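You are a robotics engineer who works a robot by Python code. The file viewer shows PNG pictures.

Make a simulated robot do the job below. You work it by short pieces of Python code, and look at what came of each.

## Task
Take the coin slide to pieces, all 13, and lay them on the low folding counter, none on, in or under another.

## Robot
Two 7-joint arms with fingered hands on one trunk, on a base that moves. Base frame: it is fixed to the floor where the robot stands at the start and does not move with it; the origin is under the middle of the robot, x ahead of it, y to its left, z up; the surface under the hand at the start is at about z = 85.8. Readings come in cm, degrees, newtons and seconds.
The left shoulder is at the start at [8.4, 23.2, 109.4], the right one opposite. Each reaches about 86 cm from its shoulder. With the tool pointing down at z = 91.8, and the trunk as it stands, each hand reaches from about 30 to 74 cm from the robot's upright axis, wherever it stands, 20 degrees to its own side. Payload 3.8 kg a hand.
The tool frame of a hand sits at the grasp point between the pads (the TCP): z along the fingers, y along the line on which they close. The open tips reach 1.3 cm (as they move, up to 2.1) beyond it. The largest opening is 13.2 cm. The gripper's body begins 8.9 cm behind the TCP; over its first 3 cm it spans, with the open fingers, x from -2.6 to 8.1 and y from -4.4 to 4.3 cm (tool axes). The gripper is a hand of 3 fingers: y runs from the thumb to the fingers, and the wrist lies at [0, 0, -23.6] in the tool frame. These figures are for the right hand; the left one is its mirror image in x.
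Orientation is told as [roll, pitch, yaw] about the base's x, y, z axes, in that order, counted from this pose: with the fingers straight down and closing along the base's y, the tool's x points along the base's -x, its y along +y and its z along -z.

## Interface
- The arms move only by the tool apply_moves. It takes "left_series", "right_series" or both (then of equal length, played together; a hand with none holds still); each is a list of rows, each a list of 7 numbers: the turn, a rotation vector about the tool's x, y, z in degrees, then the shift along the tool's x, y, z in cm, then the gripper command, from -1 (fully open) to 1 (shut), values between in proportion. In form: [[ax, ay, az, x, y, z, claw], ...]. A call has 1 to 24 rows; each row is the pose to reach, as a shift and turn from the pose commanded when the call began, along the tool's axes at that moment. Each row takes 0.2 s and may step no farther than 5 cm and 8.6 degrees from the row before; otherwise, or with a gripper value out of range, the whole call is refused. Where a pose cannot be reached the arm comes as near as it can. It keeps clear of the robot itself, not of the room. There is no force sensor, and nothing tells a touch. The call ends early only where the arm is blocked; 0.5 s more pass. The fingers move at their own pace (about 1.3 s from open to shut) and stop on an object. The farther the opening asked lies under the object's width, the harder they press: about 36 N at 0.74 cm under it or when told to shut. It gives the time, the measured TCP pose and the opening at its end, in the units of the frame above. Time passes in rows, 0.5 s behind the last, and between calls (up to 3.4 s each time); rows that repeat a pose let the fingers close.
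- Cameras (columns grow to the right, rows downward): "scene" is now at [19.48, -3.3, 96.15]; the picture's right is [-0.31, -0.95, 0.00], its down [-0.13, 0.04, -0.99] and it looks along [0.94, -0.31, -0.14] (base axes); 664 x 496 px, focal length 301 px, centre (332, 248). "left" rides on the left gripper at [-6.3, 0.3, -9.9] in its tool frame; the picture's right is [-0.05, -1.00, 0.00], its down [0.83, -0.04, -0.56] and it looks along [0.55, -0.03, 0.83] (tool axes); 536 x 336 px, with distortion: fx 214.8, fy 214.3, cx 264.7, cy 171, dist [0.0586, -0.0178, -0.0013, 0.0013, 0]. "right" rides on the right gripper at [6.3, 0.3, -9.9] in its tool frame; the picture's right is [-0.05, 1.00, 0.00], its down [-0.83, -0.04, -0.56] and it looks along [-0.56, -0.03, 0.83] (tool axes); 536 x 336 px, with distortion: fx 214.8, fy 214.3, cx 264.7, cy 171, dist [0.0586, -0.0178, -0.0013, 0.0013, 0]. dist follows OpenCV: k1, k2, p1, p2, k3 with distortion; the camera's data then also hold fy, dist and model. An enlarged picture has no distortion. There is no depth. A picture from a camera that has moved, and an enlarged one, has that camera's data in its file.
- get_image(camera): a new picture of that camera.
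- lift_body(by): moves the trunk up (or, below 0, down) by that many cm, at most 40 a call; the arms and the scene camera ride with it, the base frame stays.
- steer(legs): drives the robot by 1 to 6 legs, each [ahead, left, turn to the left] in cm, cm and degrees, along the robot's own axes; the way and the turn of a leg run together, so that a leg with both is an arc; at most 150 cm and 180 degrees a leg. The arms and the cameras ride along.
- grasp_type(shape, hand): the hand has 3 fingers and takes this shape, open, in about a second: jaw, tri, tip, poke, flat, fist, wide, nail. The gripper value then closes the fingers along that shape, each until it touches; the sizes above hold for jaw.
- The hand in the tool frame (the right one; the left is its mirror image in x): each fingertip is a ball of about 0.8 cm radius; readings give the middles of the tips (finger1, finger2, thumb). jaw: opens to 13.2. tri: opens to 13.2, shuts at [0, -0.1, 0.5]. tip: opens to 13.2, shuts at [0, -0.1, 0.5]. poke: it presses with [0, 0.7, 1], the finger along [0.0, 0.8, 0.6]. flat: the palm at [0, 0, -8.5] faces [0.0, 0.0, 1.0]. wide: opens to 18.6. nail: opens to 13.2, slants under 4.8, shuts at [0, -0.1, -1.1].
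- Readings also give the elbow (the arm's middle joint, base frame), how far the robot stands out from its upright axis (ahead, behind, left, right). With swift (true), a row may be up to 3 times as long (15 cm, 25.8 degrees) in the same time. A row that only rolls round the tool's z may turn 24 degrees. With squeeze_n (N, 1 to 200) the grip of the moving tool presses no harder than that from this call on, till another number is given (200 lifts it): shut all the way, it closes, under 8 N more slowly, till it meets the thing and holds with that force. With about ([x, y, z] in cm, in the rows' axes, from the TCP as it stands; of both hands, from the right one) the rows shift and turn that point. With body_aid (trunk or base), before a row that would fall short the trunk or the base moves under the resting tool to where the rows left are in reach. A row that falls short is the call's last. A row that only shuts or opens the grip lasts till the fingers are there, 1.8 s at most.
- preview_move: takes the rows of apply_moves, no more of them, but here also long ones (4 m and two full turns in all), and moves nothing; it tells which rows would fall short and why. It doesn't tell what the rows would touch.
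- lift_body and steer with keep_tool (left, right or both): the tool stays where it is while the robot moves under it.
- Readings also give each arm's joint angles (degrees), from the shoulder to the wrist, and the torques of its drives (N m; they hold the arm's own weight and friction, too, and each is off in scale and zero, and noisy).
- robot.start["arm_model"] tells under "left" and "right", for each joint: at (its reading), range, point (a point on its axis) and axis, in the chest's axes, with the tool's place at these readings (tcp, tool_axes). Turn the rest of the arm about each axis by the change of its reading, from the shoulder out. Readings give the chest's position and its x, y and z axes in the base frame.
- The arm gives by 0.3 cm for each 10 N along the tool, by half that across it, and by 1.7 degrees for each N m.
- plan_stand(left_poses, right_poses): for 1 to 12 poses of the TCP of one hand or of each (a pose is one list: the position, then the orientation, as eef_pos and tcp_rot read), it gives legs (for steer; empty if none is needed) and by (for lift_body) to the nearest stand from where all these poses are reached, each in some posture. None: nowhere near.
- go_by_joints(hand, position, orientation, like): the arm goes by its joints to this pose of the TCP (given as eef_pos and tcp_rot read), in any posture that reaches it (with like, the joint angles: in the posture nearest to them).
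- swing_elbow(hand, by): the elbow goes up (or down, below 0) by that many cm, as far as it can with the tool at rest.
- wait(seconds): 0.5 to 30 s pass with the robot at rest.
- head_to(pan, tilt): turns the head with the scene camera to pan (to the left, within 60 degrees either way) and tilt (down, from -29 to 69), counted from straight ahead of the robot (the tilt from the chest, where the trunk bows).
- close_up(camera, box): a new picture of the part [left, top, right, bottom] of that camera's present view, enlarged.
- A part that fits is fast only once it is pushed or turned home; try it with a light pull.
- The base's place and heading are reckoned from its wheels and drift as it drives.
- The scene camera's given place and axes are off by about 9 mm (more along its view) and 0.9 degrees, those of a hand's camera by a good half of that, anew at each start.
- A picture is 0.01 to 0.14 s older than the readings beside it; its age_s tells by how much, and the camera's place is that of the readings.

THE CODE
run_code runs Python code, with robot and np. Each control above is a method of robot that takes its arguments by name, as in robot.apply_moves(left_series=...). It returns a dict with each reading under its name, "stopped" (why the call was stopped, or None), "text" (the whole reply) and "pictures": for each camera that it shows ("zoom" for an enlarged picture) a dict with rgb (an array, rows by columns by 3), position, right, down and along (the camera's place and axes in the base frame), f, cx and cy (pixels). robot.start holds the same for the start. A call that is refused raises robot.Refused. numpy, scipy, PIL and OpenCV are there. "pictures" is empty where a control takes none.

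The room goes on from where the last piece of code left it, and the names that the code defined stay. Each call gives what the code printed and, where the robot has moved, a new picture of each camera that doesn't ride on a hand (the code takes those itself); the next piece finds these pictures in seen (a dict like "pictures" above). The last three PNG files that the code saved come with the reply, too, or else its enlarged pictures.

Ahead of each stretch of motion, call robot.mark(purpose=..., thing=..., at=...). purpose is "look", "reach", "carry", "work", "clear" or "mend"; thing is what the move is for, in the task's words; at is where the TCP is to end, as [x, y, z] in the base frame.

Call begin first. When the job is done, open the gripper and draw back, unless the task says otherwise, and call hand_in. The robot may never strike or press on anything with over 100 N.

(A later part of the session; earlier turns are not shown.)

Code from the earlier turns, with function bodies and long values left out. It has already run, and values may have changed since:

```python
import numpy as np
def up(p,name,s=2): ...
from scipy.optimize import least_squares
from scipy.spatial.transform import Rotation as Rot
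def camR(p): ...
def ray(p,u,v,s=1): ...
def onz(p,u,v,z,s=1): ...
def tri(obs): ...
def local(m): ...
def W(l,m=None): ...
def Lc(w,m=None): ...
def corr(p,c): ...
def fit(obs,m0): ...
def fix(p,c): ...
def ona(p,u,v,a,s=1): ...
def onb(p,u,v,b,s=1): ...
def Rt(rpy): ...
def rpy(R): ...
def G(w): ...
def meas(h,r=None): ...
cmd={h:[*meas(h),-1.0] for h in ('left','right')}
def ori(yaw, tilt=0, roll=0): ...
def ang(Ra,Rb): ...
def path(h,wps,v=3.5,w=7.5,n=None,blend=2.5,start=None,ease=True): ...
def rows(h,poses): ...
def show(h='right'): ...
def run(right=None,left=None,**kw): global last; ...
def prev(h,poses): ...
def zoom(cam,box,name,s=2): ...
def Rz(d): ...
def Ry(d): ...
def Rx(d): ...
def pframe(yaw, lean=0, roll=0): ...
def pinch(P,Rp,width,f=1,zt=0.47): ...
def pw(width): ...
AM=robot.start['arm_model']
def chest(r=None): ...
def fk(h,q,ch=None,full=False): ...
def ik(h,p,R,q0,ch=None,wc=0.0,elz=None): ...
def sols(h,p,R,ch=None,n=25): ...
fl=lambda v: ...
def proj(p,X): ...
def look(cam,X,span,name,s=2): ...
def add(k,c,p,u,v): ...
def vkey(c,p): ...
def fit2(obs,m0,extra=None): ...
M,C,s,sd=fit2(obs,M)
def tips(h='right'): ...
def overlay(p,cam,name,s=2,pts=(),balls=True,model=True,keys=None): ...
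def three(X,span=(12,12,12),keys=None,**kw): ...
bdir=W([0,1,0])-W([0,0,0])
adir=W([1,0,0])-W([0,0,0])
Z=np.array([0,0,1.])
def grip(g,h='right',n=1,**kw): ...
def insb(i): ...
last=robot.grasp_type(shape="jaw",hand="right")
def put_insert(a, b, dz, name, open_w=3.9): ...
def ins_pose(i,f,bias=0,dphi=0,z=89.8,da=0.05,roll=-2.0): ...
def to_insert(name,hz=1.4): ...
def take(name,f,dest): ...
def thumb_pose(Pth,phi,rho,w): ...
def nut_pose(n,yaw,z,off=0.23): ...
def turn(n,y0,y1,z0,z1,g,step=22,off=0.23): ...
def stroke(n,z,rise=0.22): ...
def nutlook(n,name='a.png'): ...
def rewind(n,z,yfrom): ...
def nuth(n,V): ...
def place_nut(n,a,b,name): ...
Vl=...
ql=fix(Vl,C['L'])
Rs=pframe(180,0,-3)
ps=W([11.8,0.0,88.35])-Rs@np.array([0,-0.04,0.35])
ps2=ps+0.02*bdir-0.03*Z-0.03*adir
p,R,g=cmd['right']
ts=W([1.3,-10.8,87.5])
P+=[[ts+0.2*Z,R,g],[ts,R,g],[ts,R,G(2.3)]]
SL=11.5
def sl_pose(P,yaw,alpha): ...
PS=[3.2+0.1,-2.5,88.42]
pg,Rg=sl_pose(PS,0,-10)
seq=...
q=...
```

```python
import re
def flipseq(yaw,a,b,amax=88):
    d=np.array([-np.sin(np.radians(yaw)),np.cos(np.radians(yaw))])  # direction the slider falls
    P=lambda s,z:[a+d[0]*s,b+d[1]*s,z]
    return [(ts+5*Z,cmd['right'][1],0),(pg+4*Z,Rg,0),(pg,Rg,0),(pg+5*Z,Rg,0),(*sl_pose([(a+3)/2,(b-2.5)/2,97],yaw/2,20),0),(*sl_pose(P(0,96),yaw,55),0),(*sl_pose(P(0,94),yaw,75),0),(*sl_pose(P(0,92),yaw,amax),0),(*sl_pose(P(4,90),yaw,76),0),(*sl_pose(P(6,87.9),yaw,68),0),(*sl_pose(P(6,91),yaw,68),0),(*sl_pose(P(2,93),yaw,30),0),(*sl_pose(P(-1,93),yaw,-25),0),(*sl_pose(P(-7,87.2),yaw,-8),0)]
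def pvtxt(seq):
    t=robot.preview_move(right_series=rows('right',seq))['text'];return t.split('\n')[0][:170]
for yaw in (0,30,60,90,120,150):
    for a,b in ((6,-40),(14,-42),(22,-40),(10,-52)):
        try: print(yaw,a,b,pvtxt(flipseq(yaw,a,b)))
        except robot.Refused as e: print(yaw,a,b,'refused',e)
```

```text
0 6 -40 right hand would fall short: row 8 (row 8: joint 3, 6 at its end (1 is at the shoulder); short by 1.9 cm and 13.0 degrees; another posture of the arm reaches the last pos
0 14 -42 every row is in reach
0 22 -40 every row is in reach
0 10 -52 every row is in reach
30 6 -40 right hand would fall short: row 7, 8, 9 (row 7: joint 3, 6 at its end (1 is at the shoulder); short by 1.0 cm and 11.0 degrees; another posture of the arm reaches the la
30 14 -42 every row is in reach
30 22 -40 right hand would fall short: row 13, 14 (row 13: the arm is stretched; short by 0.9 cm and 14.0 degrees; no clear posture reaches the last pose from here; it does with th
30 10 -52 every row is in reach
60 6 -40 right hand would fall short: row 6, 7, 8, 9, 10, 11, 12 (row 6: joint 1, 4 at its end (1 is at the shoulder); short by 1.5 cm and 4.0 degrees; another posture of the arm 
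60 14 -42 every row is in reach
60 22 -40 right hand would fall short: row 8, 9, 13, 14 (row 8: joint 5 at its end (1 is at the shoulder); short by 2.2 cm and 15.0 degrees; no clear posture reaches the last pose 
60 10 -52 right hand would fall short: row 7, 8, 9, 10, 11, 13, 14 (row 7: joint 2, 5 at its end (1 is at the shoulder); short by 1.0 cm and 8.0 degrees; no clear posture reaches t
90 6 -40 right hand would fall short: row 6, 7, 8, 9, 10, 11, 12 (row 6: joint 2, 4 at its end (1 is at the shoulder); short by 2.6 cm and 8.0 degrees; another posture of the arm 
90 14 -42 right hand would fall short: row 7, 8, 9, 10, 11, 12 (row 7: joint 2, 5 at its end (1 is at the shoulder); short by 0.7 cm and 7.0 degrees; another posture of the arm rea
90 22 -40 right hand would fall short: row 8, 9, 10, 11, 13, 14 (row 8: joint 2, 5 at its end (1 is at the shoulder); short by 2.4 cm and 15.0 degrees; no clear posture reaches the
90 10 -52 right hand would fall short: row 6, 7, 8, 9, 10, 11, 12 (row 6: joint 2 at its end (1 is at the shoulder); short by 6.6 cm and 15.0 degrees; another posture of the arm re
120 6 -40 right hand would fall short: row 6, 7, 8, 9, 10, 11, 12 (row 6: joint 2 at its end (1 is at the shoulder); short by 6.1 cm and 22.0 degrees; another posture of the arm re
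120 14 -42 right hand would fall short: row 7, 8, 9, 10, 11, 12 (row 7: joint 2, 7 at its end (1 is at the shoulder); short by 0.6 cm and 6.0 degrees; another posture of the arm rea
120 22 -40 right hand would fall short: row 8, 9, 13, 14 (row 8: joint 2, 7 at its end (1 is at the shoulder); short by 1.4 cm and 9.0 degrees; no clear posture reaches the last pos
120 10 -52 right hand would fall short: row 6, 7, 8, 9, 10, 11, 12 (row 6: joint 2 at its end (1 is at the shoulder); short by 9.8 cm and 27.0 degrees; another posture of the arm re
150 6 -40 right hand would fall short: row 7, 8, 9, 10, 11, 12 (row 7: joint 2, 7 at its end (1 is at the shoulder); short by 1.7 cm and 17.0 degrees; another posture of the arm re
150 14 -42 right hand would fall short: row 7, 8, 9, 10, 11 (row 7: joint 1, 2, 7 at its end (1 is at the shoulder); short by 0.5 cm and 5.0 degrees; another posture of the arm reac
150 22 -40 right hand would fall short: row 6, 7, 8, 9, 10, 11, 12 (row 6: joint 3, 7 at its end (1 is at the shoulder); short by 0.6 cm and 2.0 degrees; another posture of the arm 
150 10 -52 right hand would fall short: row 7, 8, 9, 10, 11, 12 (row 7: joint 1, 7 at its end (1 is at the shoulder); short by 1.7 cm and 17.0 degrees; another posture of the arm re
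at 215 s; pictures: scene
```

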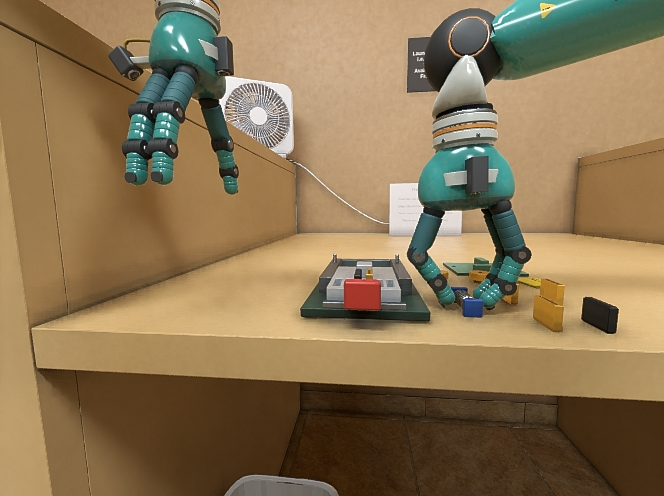

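```python
rg=np.array(AM['right']['range'])
def track(seq):
    q=np.array(last['right_joint angles']);out=[]
    cur=[cmd['right'][0],cmd['right'][1],0]
    for w_ in seq:
        for p_,R_,_ in path('right',[w_],v=8,w=20,start=cur,ease=False):
            def f(x):
                pp,RR=fk('right',x);m=np.minimum(x-rg[:,0],rg[:,1]-x)
                return np.r_[(pp-p_)*3,np.degrees(Rot.from_matrix(R_.T@RR).as_rotvec()),(x-q)*0.01,np.maximum(0,25-m)*0.02]
            s=least_squares(f,np.clip(q,rg[:,0]+.1,rg[:,1]-.1),bounds=(rg[:,0],rg[:,1]),max_nfev=30);q=s.x
        cur=list(w_);pts=fk('right',q,None,True)[2]
        out.append((q.copy(),np.min(np.minimum(q-rg[:,0],rg[:,1]-q)),np.linalg.norm(s.fun[:6]),Lc(pts[3]),Lc(pts[5])))
    return out
for yaw,a,b in ((30,15,-45),(45,14,-44),(45,17,-43),(20,14,-48)):
    sq=flipseq(yaw,a,b);print(yaw,a,b,pvtxt(sq))
    o=track(sq)
    for i in (5,7,9,12,13): print('   ',o[i][0].round(),round(o[i][1]),round(o[i][2],2),o[i][3].round(),o[i][4].round())
```

```text
30 15 -45 right hand would fall short: row 14 (row 14: the arm is stretched; short by 7.4 cm and 14.0 degrees; another posture of the arm reaches the last pose; with body_aid the r
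    [ 141.  110. -123.  113. -131.   99.   18.] 16 0.0 [-15. -49. 117.] [  5. -28. 110.]
    [ 119.   91. -130.  113. -151.  114.   48.] 1 0.01 [ -8. -42. 115.] [  3. -24.  93.]
    [ 123.   92. -125.  120. -136.  107.   49.] 8 0.01 [ -8. -42. 116.] [  1. -21.  97.]
    [ 105.   85. -105.   12.  -41.  112.  -57.] 3 1.43 [ -6. -40. 112.] [ 20. -55. 115.]
    [ 102.   88. -109.   21.  -45.   92.  -56.] 19 0.01 [ -6. -42. 111.] [ 20. -54. 111.]
45 14 -44 right hand would fall short: row 8, 9, 14 (row 8: joint 5 at its end (1 is at the shoulder); short by 1.5 cm and 9.0 degrees; another posture of the arm reaches the last 
    [ 137.  120. -116.  124. -137.   91.    7.] 20 0.01 [-20. -52. 115.] [  0. -30. 110.]
    [ 130.   95. -147.  123. -164.  109.   50.] 0 1.92 [-10. -44. 116.] [ -2. -26.  93.]
    [ 120.  103. -126.  134. -154.  103.   42.] 10 0.01 [-12. -47. 115.] [ -6. -24.  97.]
    [ 107.   83. -107.   12.  -45.  115.  -70.] 0 1.2 [ -5. -39. 112.] [ 22. -52. 115.]
    [ 105.   87. -111.   25.  -48.   92.  -67.] 23 0.01 [ -6. -41. 112.] [ 22. -52. 111.]
45 17 -43 right hand would fall short: row 13, 14 (row 13: the arm is stretched; short by 0.6 cm and 7.0 degrees; no clear posture reaches the last pose from here; it does with the
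    [ 139.  115. -120.  117. -136.   89.    8.] 26 0.0 [-17. -51. 116.] [  3. -29. 110.]
    [ 129.   93. -144.  119. -164.  105.   48.] 0 0.06 [ -9. -43. 116.] [  0. -26.  93.]
    [ 121.   99. -126.  128. -151.  100.   41.] 13 0.01 [-11. -46. 116.] [ -3. -23.  97.]
    [ 108.   80. -106.   11.  -47.  112.  -68.] 3 5.7 [ -4. -38. 112.] [ 23. -50. 115.]
    [ 101.   79. -102.   11.  -53.   94.  -70.] 9 3.44 [ -4. -37. 110.] [ 23. -50. 111.]
20 14 -48 every row is in reach
    [ 141.  109. -123.  108. -128.  103.   21.] 12 0.0 [-15. -49. 117.] [  7. -30. 110.]
    [ 118.   90. -129.  106. -144.  115.   48.] 0 0.01 [ -7. -42. 115.] [  6. -25.  93.]
    [ 123.   91. -126.  113. -129.  107.   50.] 8 0.01 [ -8. -42. 116.] [  4. -22.  97.]
    [ 102.   90. -107.   13.  -36.  110.  -51.] 5 0.75 [ -7. -42. 112.] [ 18. -59. 115.]
    [ 102.   94. -112.   26.  -43.   89.  -49.] 24 0.01 [ -9. -44. 112.] [ 18. -58. 111.]
at 215 s; pictures: scene
```

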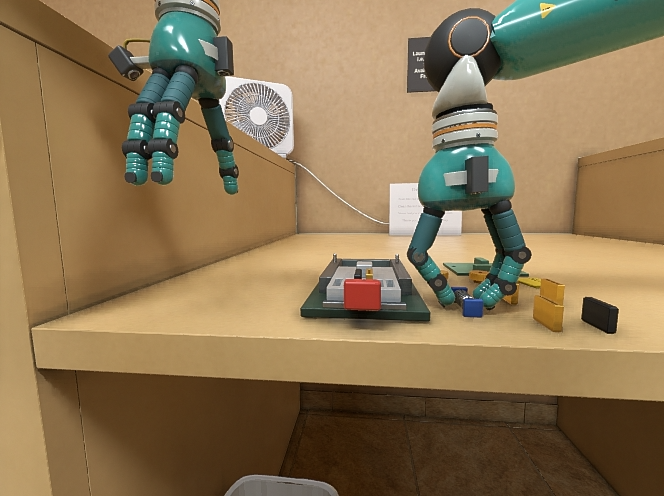

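```python
sq=flipseq(0,12,-47,amax=68);sq[6]=(*sl_pose([12,-47,94],0,68),0);sq[8]=(*sl_pose([12,-43,90],0,68),0)
print(pvtxt(sq))
o=track(sq)
for i in (5,7,9,10,12,13): print('   ',o[i][0].round(),round(o[i][1]),round(o[i][2],2),o[i][3].round(),o[i][4].round())
robot.mark(purpose="reach", thing="slider", at=fl(pg))
p,R,g=cmd['right']
P=path('right',[(p+4.2*Z,pframe(176,0,-3),G(2.6)),(W([2.3,-7,94.2]),pframe(135,5),G(8)),(pg+5*Z,pframe(98,10),G(12.3)),(pg+2.0*Z,Rg,G(12.3))],v=2.2,w=8,blend=1.5)
print(len(P))
if 'every row' in pvtxt(sq):
    run(P,squeeze_n=25)
    print([Lc(t) for t in tips()])
    Va=look('scene',W([0,-2.5,89.5]),12,'a.png');overlay(Va,'scene','a.png')
    Vb=look('left',W([3.2,-2.5,89.5]),19,'b.png');overlay(Vb,'left','b.png')
    Vc=look('right',W([3.2,-2.5,89.5]),21,'c.png');overlay(Vc,'right','c.png')
```

```text
every row is in reach
    [ 141.   99. -128.   96. -113.  110.   36.] 5 0.01 [-11. -45. 119.] [ 12. -28. 110.]
    [ 129.   90. -129.   96. -116.  111.   46.] 4 0.01 [ -8. -41. 117.] [ 12. -25. 102.]
    [ 125.   78. -130.   93. -107.  109.   56.] 6 0.01 [ -4. -36. 116.] [ 12. -19.  97.]
    [ 130.   80. -131.   95. -107.  111.   53.] 4 0.01 [ -5. -37. 118.] [ 12. -19. 101.]
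    [ 137.  114. -125.   55.  -46.   91.  -17.] 22 0.02 [-17. -50. 116.] [ 12. -59. 115.]
    [ 126.  113. -123.   58.  -57.   80.  -16.] 24 0.0 [-17. -50. 116.] [ 12. -58. 111.]
16
right t 218.1 tcp(slide) [ 3.4  -3.09 90.69] rot [-1.0, -10.1, 69.9] err [ 0.1   0.04 -0.09] 0.19 w 12.36 tips [[1.24, 6.89, 0.61], [-1.2, 6.89, 0.48], [-0.01, -7.08, 0.38]] q [127.1, 79.9, -95.5, 109.4, -72.4, 70.4, 73.3] chest [4.11, 0.05, 107.54]
[array([-3.35, -4.81, 89.75]), array([-3.57, -2.44, 90.31]), array([10.45, -2.39, 90.44])]
at 218 s; pictures: scene, a.png, b.png, c.png
```

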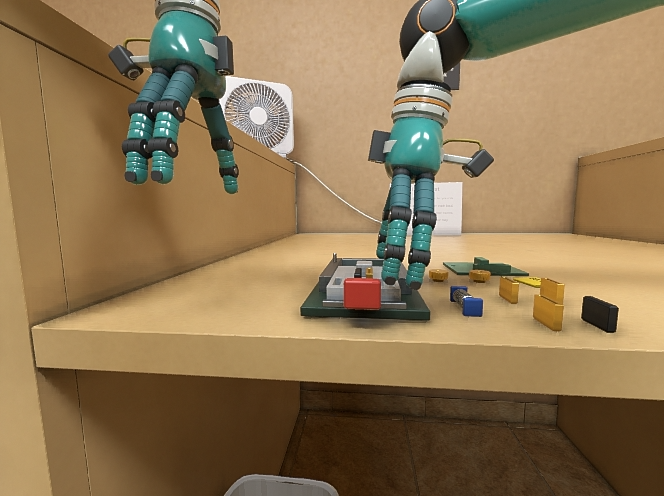

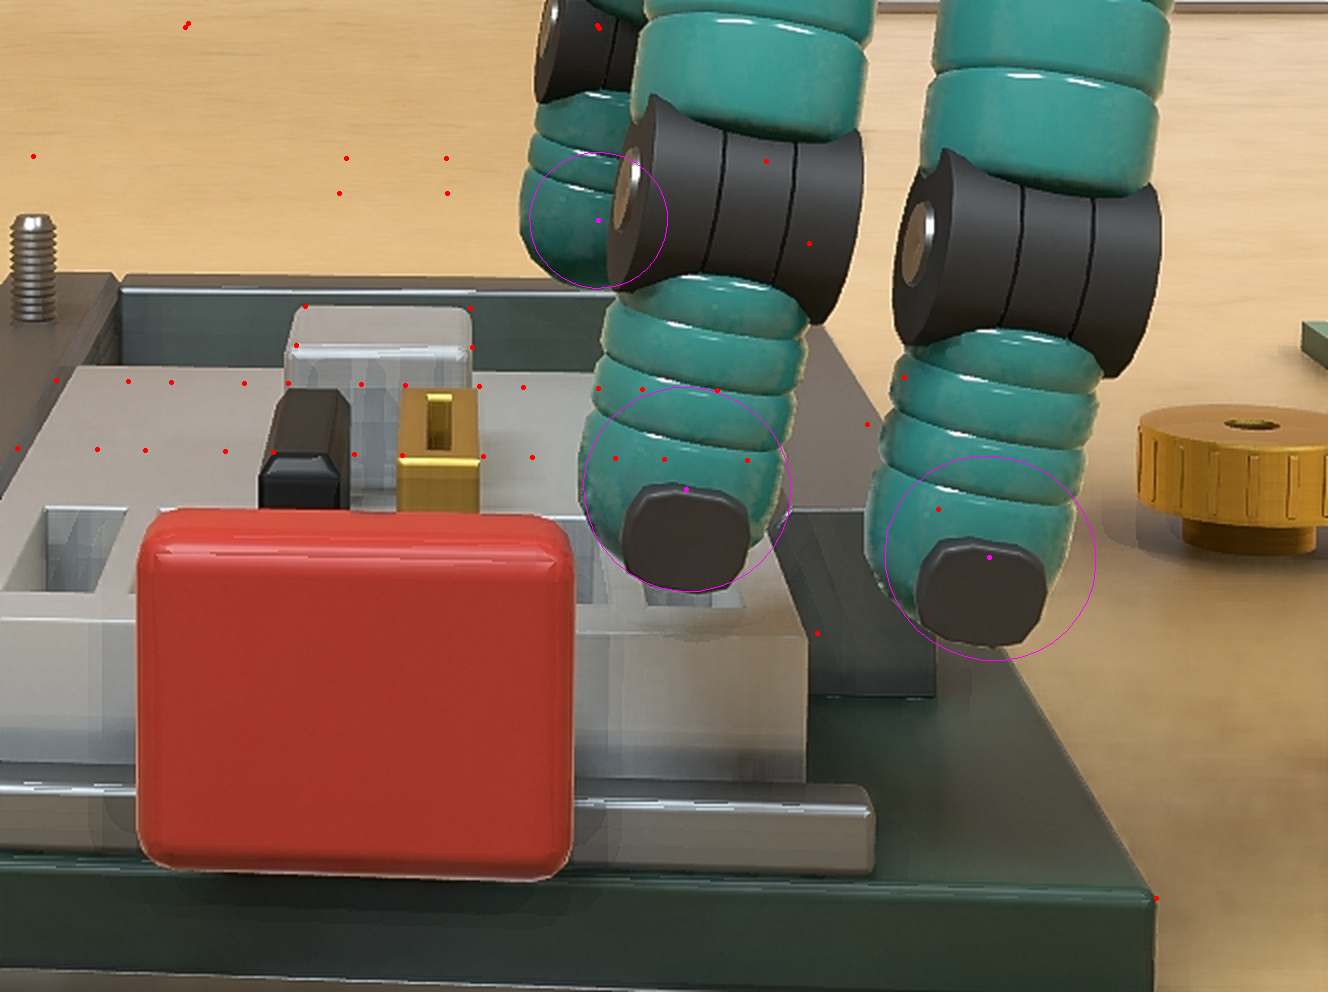

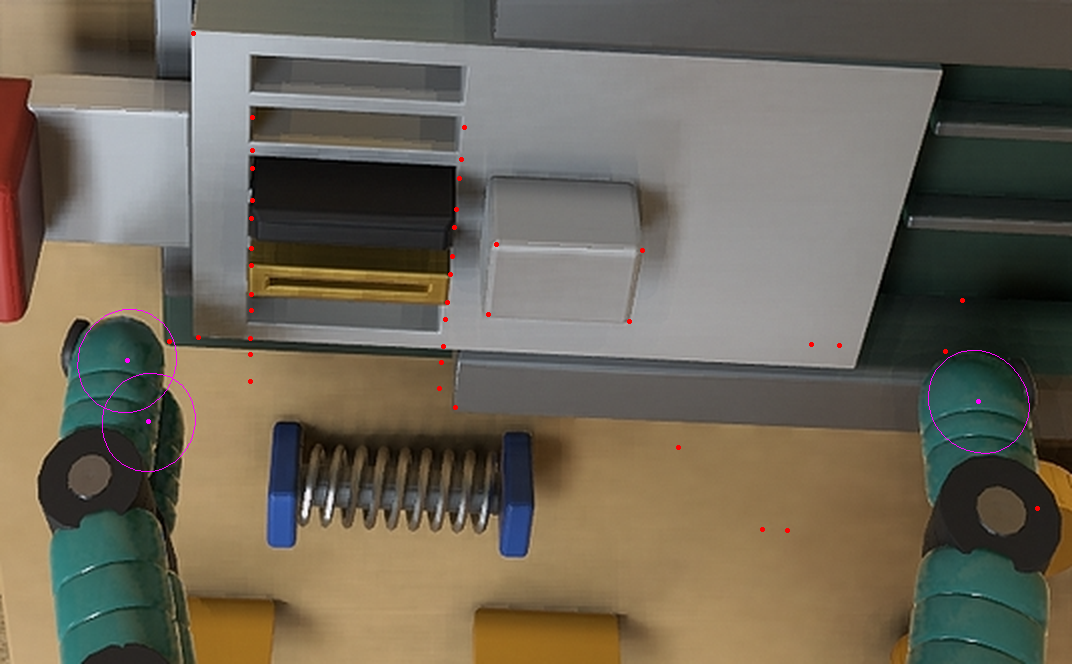

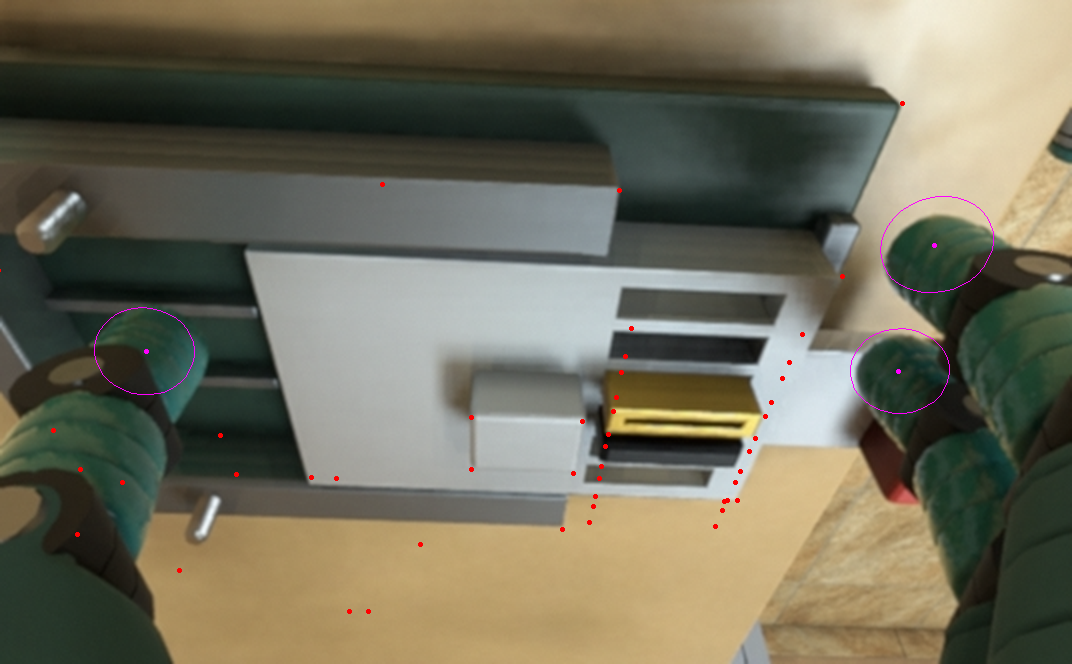

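```python
pg2=pg-0.08*bdir-0.05*adir-0.04*Z
tq0=np.array(last['right_joint torques'])
run(path('right',[(pg2,Rg,G(12.1))],v=0.8)+[[pg2,Rg,G(10.2)]],squeeze_n=25)
print([Lc(t) for t in tips()])
Va=look('scene',W([0,-1,88.8]),12,'a.png');overlay(Va,'scene','a.png')
robot.mark(purpose="carry", thing="slider", at=fl(W([12,-47,92])))
run(path('right',[(pg2+3.0*Z+0.1*adir,None,None)],v=0.7))
print([Lc(t) for t in tips()],tq0,last['right_joint torques'])
Vb=look('scene',W([0,-1,90.5]),14,'b.png');overlay(Vb,'scene','b.png',model=False)
Vc=look('left',W([3.2,-1,90.5]),20,'c.png');overlay(Vc,'left','c.png',model=False)
```

```text
right t 220.4 tcp(slide) [ 3.42 -3.22 88.82] rot [-0.8, -9.7, 69.9] err [ 0.15 -0.03  0.08] 0.29 w 10.03 tips [[1.19, 4.5, 0.49], [-1.21, 6.45, 0.47], [0.04, -5.95, 0.45]] q [124.9, 79.5, -96.0, 109.7, -74.1, 68.4, 73.5] chest [4.15, 0.04, 107.54]
[array([-0.95, -4.7 , 88.07]), array([-3.11, -2.52, 88.47]), array([ 9.35, -2.65, 88.45])]
right t 222.1 tcp(slide) [ 3.3  -3.13 91.69] rot [-1.0, -10.1, 70.0] err [-0.01  0.14 -0.05] 0.16 w 9.81 tips [[1.18, 5.78, 0.6], [-1.22, 5.86, 0.53], [-0.04, -6.0, 0.36]] q [127.2, 80.2, -94.0, 109.1, -71.7, 71.9, 73.0] chest [4.1, 0.05, 107.54]
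[array([-2.34, -4.7 , 90.79]), array([-2.64, -2.37, 91.28]), array([ 9.27, -2.48, 91.45])] [15.31  1.07  8.96 -1.83  0.01 -0.09  0.11] [16.44, 1.84, 8.58, -1.77, 0.0, -0.07, 0.11]
at 222 s; pictures: scene, a.png, b.png, c.png
```

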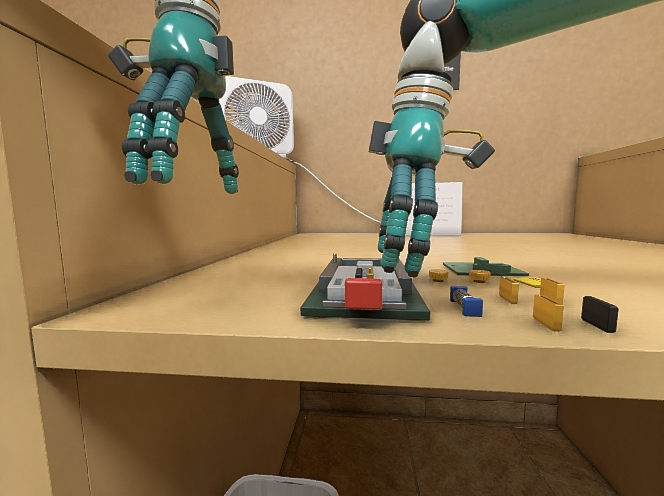

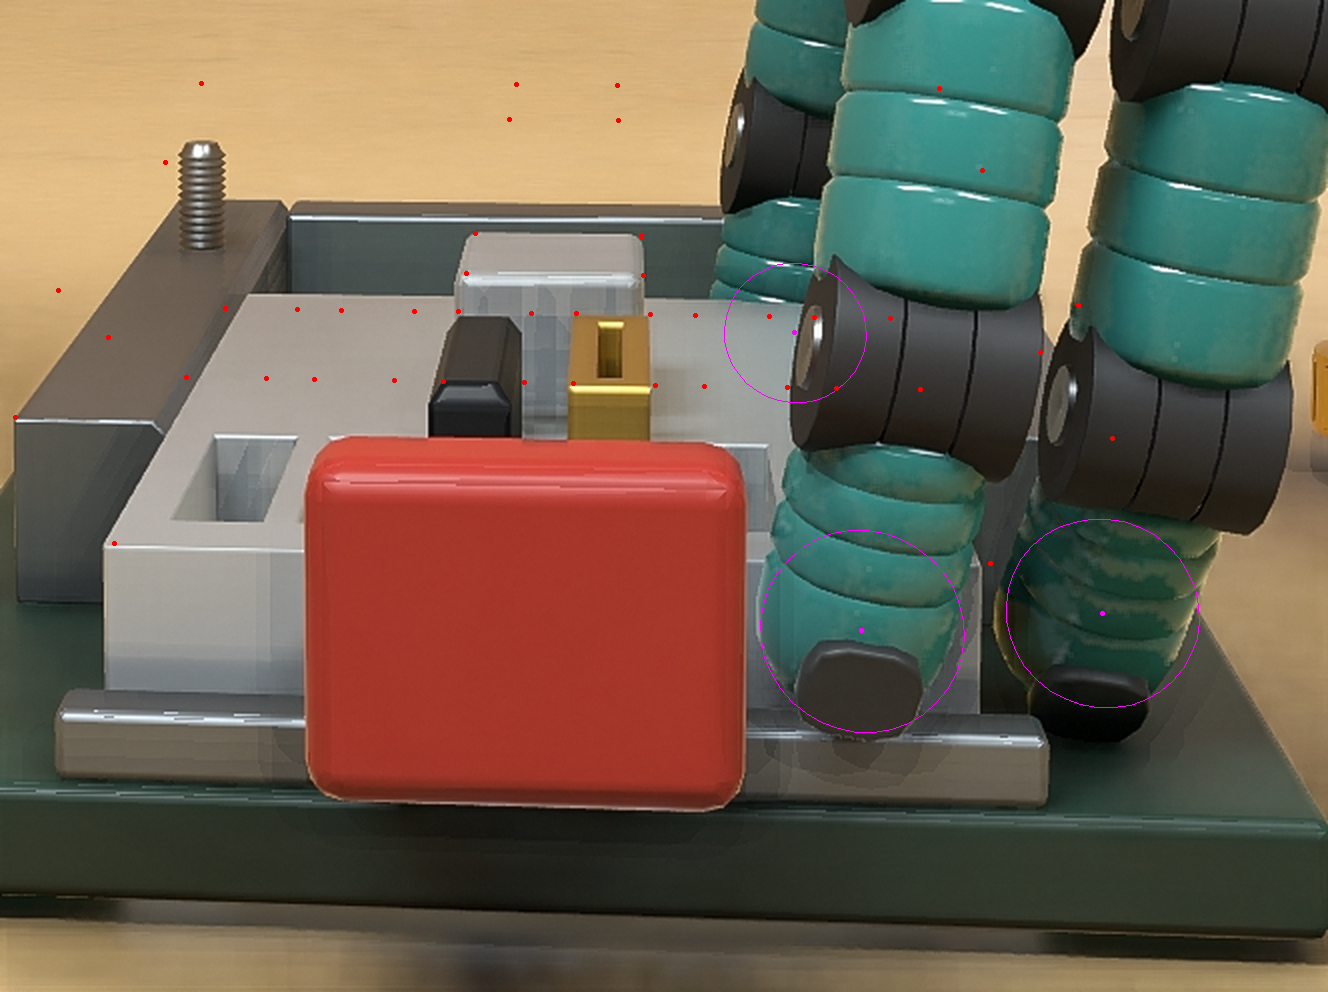

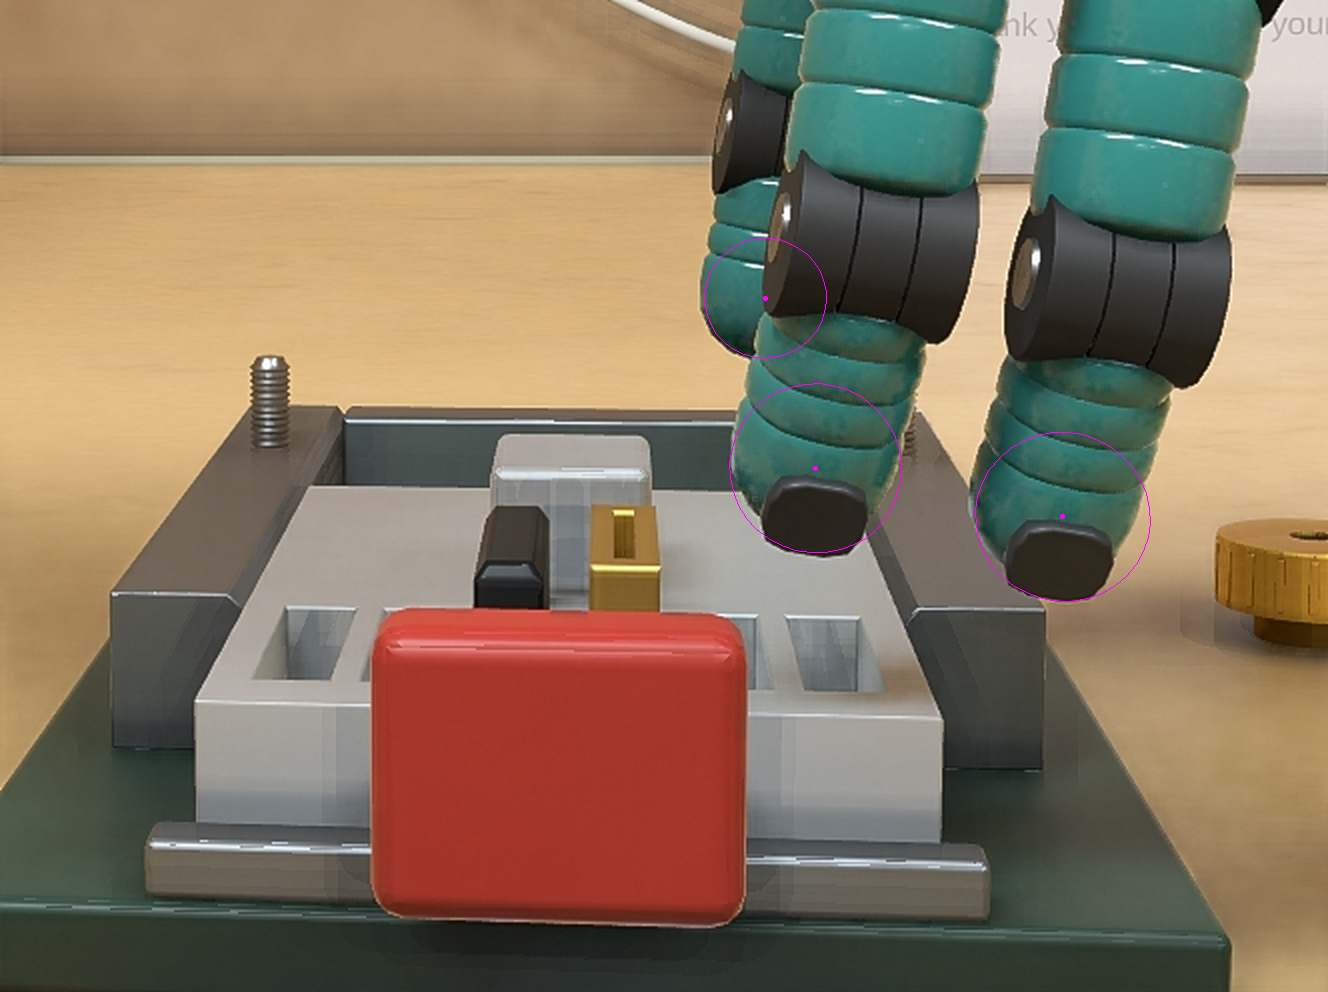

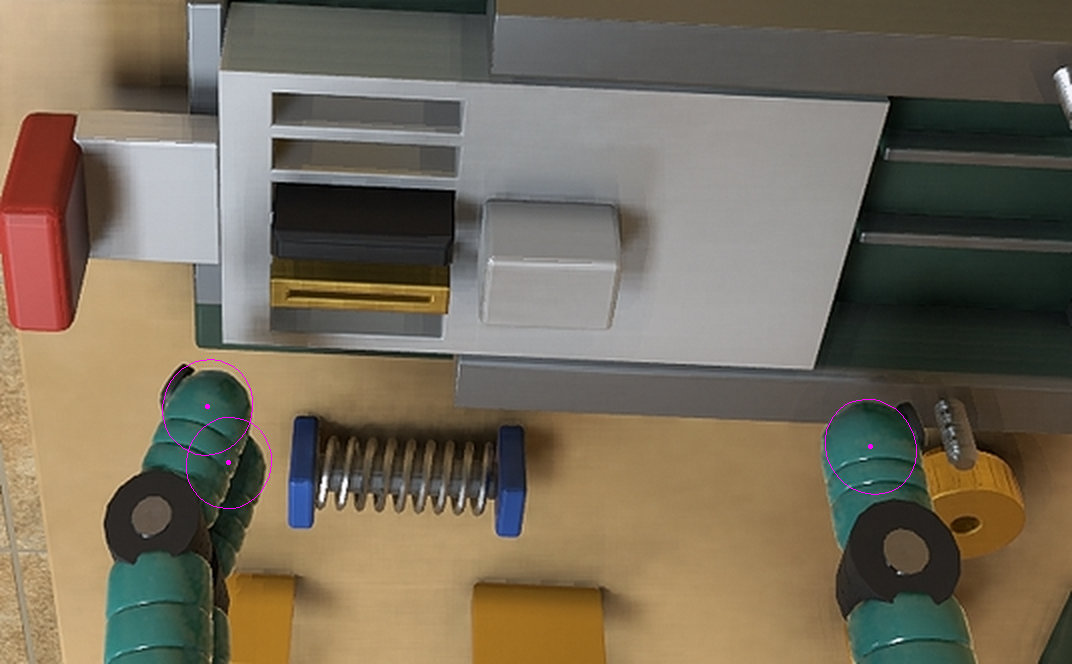

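```python
print(Lc(cmd['right'][0]), cmd['right'][2])
three(W([3,0,88.5]),(22,22,22)) if False else None
from PIL import Image
for c in ['scene','left','right']:
    r=robot.get_image(camera=c)
    Image.fromarray(r['pictures'][c]['rgb']).save(f'now_{c}.png')
```

```text
[ 3.38 -3.25 91.74] -0.5454545454545454
at 222 s; pictures: now_scene.png, now_left.png, now_right.png
```

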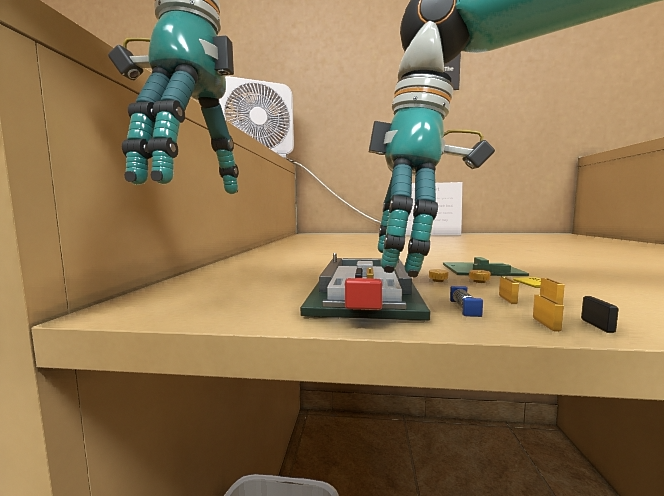

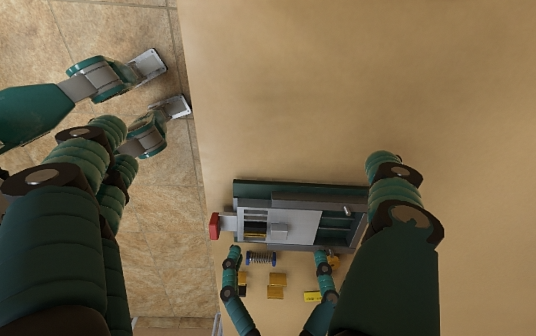

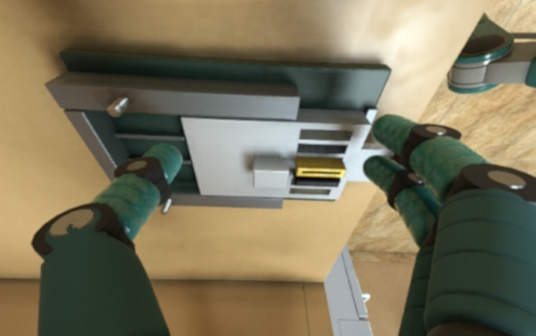

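```python
V={}
V['scene']=look('scene',W([1,0,88.5]),18,'a.png')
V['left']=look('left',W([2,0,88.5]),20,'b.png')
V['right']=look('right',W([1.5,0,88.9]),14,'c.png')
print(last['text'][:1500])
```

```text
time_s: 222.1
left_eef_pos: [56.08, -0.42, 99.9]
left_tcp_rot: [0.1, 0.2, 64.8]
left_grip_width: 13.18
left_shape: jaw
left_fingertips: [[-1.25, 7.45, 0.52], [1.18, 7.4, 0.48], [0.08, -7.37, 0.33]]
left_joint angles: [149.0, 34.1, -111.7, 66.8, -47.0, 81.2, 26.6]
left_joint torques: [23.6, 4.33, 2.92, -3.83, 0.03, 0.0, -0.03]
left_elbow: [36.33, 21.8, 126.11]
right_eef_pos: [50.73, -20.66, 91.69]
right_tcp_rot: [-1.0, -10.1, 70.0]
right_grip_width: 9.81
right_shape: jaw
right_fingertips: [[1.18, 5.78, 0.6], [-1.22, 5.86, 0.53], [-0.04, -6.0, 0.36]]
right_joint angles: [127.2, 80.2, -94.0, 109.1, -71.7, 71.9, 73.0]
right_joint torques: [16.44, 1.84, 8.58, -1.77, 0.0, -0.07, 0.11]
right_elbow: [29.29, -46.68, 118.53]
right joints allow a turn about the tool's z of: [100.0, -240.0]
trunk travel left (down, up): [-37.5, 10.7]
robot x, y, heading: [0.14, -0.08, -0.2]
stands out: [64.2, 28.0, 29.9, 54.0]
chest position: [4.1, 0.05, 107.54]
chest axes: [[0.8935, 0.0, -0.449], [0.0, 1.0, 0.0], [0.449, 0.0, 0.8935]]
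head pan, tilt: [-18.3, 8.1]
at 222 s; pictures: a.png, b.png, c.png
```

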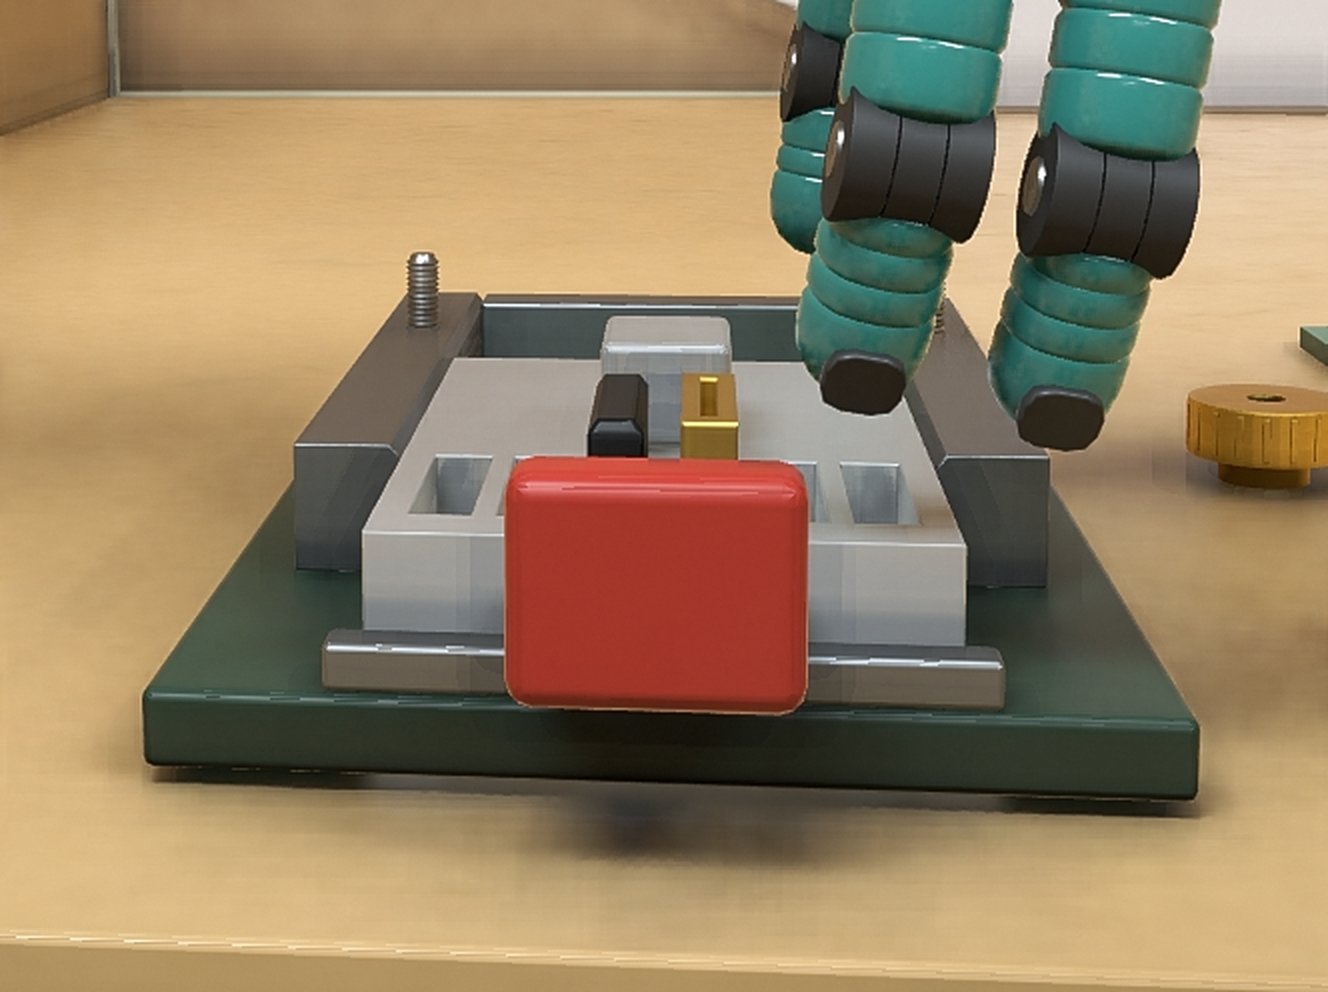

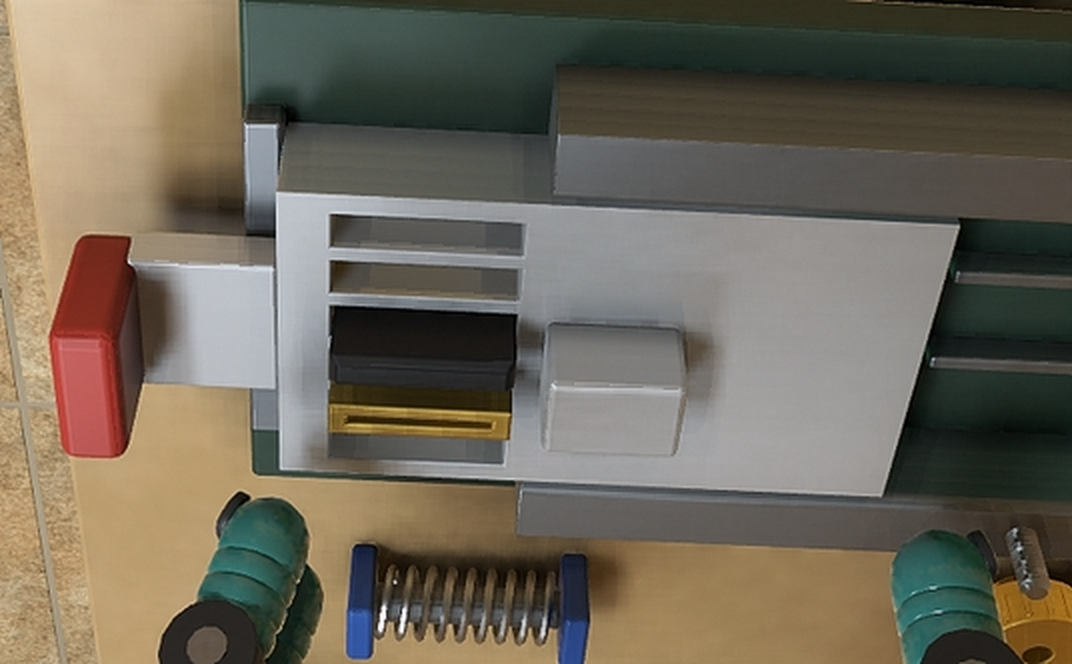

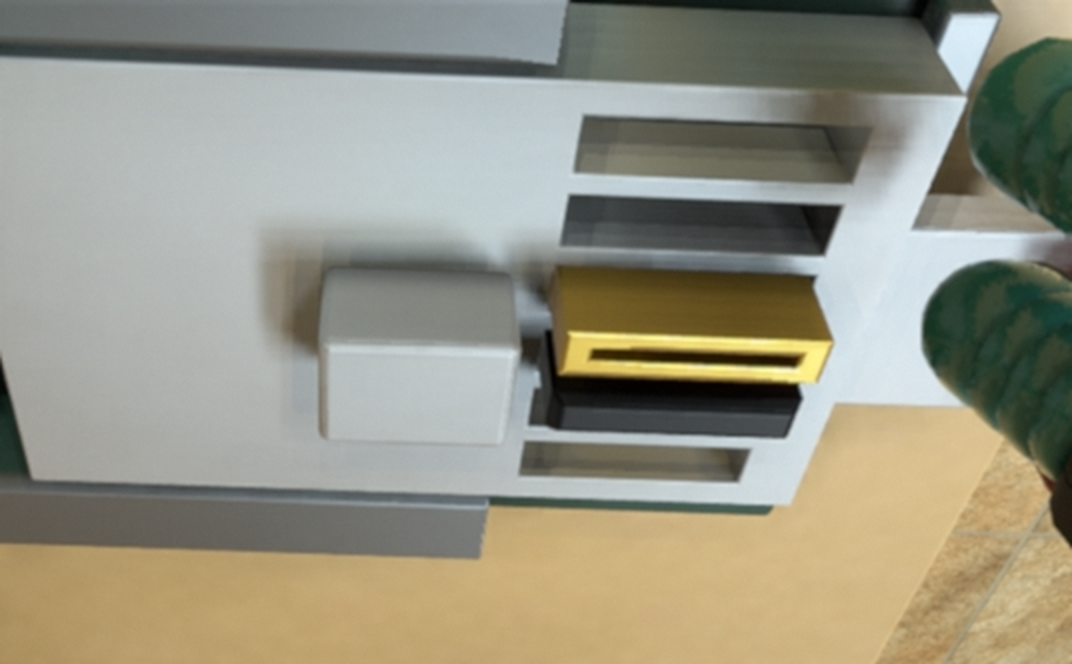

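```python
np.set_printoptions(precision=2,suppress=True)
S_=fix(V['scene'],C['S']);L_=fix(V['left'],C['L']);R_=fix(V['right'],C['R'])
for nm,uv in dict(l=(505,590),r=(808,590),t=(655,470),b=(655,712)).items():
    print('scene handle',nm,ona(S_,*uv,-6.1,2))
for nm,uv in dict(sl_tl=(362,531),sl_tr=(966,545)).items(): print(nm,ona(S_,*uv,-2.58,2))
for nm,uv in dict(ftl=(52,343),rtl=(125,345),ftr=(62,455),rtr=(122,455)).items(): print('left handle',nm,Lc(onz(L_,*uv,90.4,2)))
for nm,uv in dict(fbl=(80,237),rbl=(130,237)).items(): print('left handle',nm,onb(L_,*uv,1.5,2))
for nm,uv in dict(fl=(277,192),rl=(960,221),rr=(884,495),fr=(279,469),stem_l=(275,266),stem_r=(275,388)).items(): print('left slider',nm,Lc(onz(L_,*uv,88.91,2)))
for nm,uv in dict(rib1=(955,272),rib2=(930,362)).items(): print('left rib',nm,Lc(onz(L_,*uv,87.5,2)),Lc(onz(L_,*uv,88,2)))
# reach search
import time
def lean_pose(a,b,z,yaw,alpha): return [W([a,b,z]),pframe(90+yaw,-alpha),0]
for (a0,b0,yw) in [(5,-37,0),(5,-37,-20),(8,-40,-15),(3,-38,-10)]:
    t0=time.time()
    seq=[lean_pose(1.4,0,89,0,-37),lean_pose(1.4,0,95,0,-37),lean_pose(a0,b0,89.4,yw,53),lean_pose(a0,b0,89.4,yw,-50),lean_pose(a0,b0+4,89,yw,40),lean_pose(a0,b0-6,89,yw,40)]
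    print((a0,b0,yw))
    for o in track(seq): print('  ',np.round(o[0]),round(o[1]),round(o[2],2),o[3],o[4])
```

```text
scene handle l [-6.1   1.57 89.19]
scene handle r [-6.1  -1.6  89.28]
scene handle t [-6.1  -0.   90.53]
scene handle b [-6.1  -0.02 87.91]
sl_tl [-2.58  3.59 88.88]
sl_tr [-2.58 -3.59 88.88]
left handle ftl [-6.22  1.3  90.4 ]
left handle rtl [-5.01  1.33 90.4 ]
left handle ftr [-6.29 -1.57 90.4 ]
left handle rtr [-5.24 -1.5  90.4 ]
left handle fbl [-6.21  1.5  88.14]
left handle rbl [-5.34  1.5  88.08]
left slider fl [-2.62  3.54 88.91]
left slider rl [ 8.89  3.62 88.91]
left slider rr [ 8.94 -3.63 88.91]
left slider fr [-2.67 -3.63 88.91]
left slider stem_l [-2.68  1.8  88.91]
left slider stem_r [-2.72 -1.34 88.91]
left rib rib1 [ 9.65  1.   87.5 ] [ 9.44  1.5  88.  ]
left rib rib2 [ 9.68 -1.44 87.5 ] [ 9.46 -0.88 88.  ]
(5, -37, 0)
   [115.  91. -93. 120. -71.  39.  71.] 24 0.0 [ -7.62 -41.67 115.59] [  1.4  -14.23 107.88]
   [121.  93. -89. 119. -65.  47.  71.] 25 0.0 [ -8.53 -42.24 117.18] [  1.39 -14.23 113.88]
   [ 134.   89. -127.  113. -100.  109.   69.] 6 0.01 [ -7.88 -40.63 118.52] [  5.   -18.12 103.63]
   [ 140.  130. -132.   84.  -30.   78.   -9.] 15 0.01 [-24.03 -54.23 111.74] [  4.99 -55.11 104.6 ]
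   [ 135.   92. -121.  113.  -94.  103.   68.] 12 0.01 [ -8.72 -41.72 118.69] [  5.   -17.81 107.11]
   [ 136.  108. -123.  114. -105.  103.   54.] 12 0.0 [-14.47 -48.42 116.6 ] [  5.   -27.8  107.11]
(5, -37, -20)
   [115.  91. -93. 120. -71.  39.  71.] 24 0.0 [ -7.62 -41.67 115.59] [  1.4  -14.23 107.88]
   [121.  93. -89. 119. -65.  47.  71.] 25 0.0 [ -8.53 -42.24 117.18] [  1.39 -14.23 113.88]
   [ 133.   84. -129.   97.  -85.  109.   75.] 6 0.01 [ -6.36 -38.11 118.5 ] [ 11.45 -19.26 103.63]
   [ 139.  143. -124.   99.  -42.   62.   13.] 4 0.01 [-30.72 -55.68 109.04] [ -1.19 -54.01 104.6 ]
   [ 131.   89. -119.  101.  -83.  106.   77.] 9 0.01 [ -7.45 -40.17 118.19] [ 10.19 -18.72 107.11]
   [ 135.  102. -125.  101.  -93.  105.   65.] 10 0.0 [-11.95 -46.01 117.35] [ 10.19 -28.72 107.11]
(8, -40, -15)
   [115.  91. -93. 120. -71.  39.  71.] 24 0.0 [ -7.62 -41.67 115.59] [  1.4  -14.23 107.88]
   [121.  93. -89. 119. -65.  47.  71.] 25 0.0 [ -8.53 -42.24 117.18] [  1.39 -14.23 113.88]
   [ 132.   86. -129.   94.  -92.  107.   65.] 8 0.01 [ -6.76 -39.12 118.02] [ 12.88 -21.76 103.63]
   [ 143.  135. -131.   83.  -35.   71.    2.] 12 0.01 [-25.98 -54.87 110.04] [  3.31 -57.49 104.6 ]
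   [ 133.   90. -123.   97.  -88.  103.   67.] 12 0.01 [ -7.87 -40.68 118.4 ] [ 11.93 -21.32 107.11]
   [ 133.  102. -124.   95.  -98.  101.   55.] 14 0.0 [-12.02 -46.16 117.12] [ 11.93 -31.32 107.11]
(3, -38, -10)
   [115.  91. -93. 120. -71.  39.  71.] 24 0.0 [ -7.62 -41.67 115.59] [  1.4  -14.23 107.88]
   [121.  93. -89. 119. -65.  47.  71.] 25 0.0 [ -8.53 -42.24 117.18] [  1.39 -14.23 113.88]
   [ 134.   90. -128.  110.  -93.  110.   74.] 5 0.01 [ -8.13 -41.07 118.38] [  6.27 -19.41 103.63]
   [ 137.  140. -125.   94.  -37.   72.    2.] 7 0.01 [-29.56 -55.55 109.95] [ -0.15 -55.83 104.6 ]
   [ 127.   95. -112.  112.  -90.  108.   75.] 7 0.01 [ -9.13 -42.97 117.26] [  5.63 -19.04 107.11]
   [ 132.  109. -120.  112. -101.  106.   60.] 9 0.0 [-14.83 -48.76 116.39] [  5.63 -29.04 107.11]
at 222 s; pictures: none, as the robot has not moved
```

```python
robot.mark(purpose="mend",thing="slider",at=[float(x) for x in W([1.35,0,88.6])])
Rp1=pframe(90,36)
ok=run(path('right',[(W([2.6,-2.2,93.0]),pframe(90,22),G(11.5)),(W([1.35,-1.2,92.8]),Rp1,-1)],v=2.5,w=7))
last=robot.grasp_type(shape='wide',hand='right');cmd['right'][2]=-1;show()
print([Lc(t) for t in tips()])
three(W([1.4,0,90.5]),(24,30,0),model=False)
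p=robot.get_image(camera='right')['pictures']['right'];overlay(p,'right','c.png',model=False)
```

```text
right t 223.7 tcp(slide) [ 1.28 -1.15 92.9 ] rot [-0.3, -36.1, 64.8] err [-0.04  0.07  0.1 ] 0.26 w 13.14 tips [[1.16, 7.42, 0.5], [-1.15, 7.42, 0.52], [0.06, -7.48, 0.37]] q [118.9, 94.0, -91.3, 120.4, -66.9, 44.6, 69.9] chest [4.07, 0.06, 107.71]
right t 224.6 tcp(slide) [ 1.29 -1.19 92.87] rot [-0.2, -36.0, 64.8] err [-0.05  0.03  0.07] 0.17 w 18.57 tips [[1.22, 10.21, -1.24], [-1.17, 10.19, -1.16], [-0.05, -10.18, -1.48]] q [118.9, 94.0, -91.3, 120.4, -66.8, 44.7, 69.9] chest [4.08, 0.06, 107.71]
[array([-8.92, -2.92, 93.13]), array([-8.91, -0.94, 94.47]), array([11.47, -2.02, 94.13])]
at 225 s; pictures: scene, a.png, b.png, c.png
```

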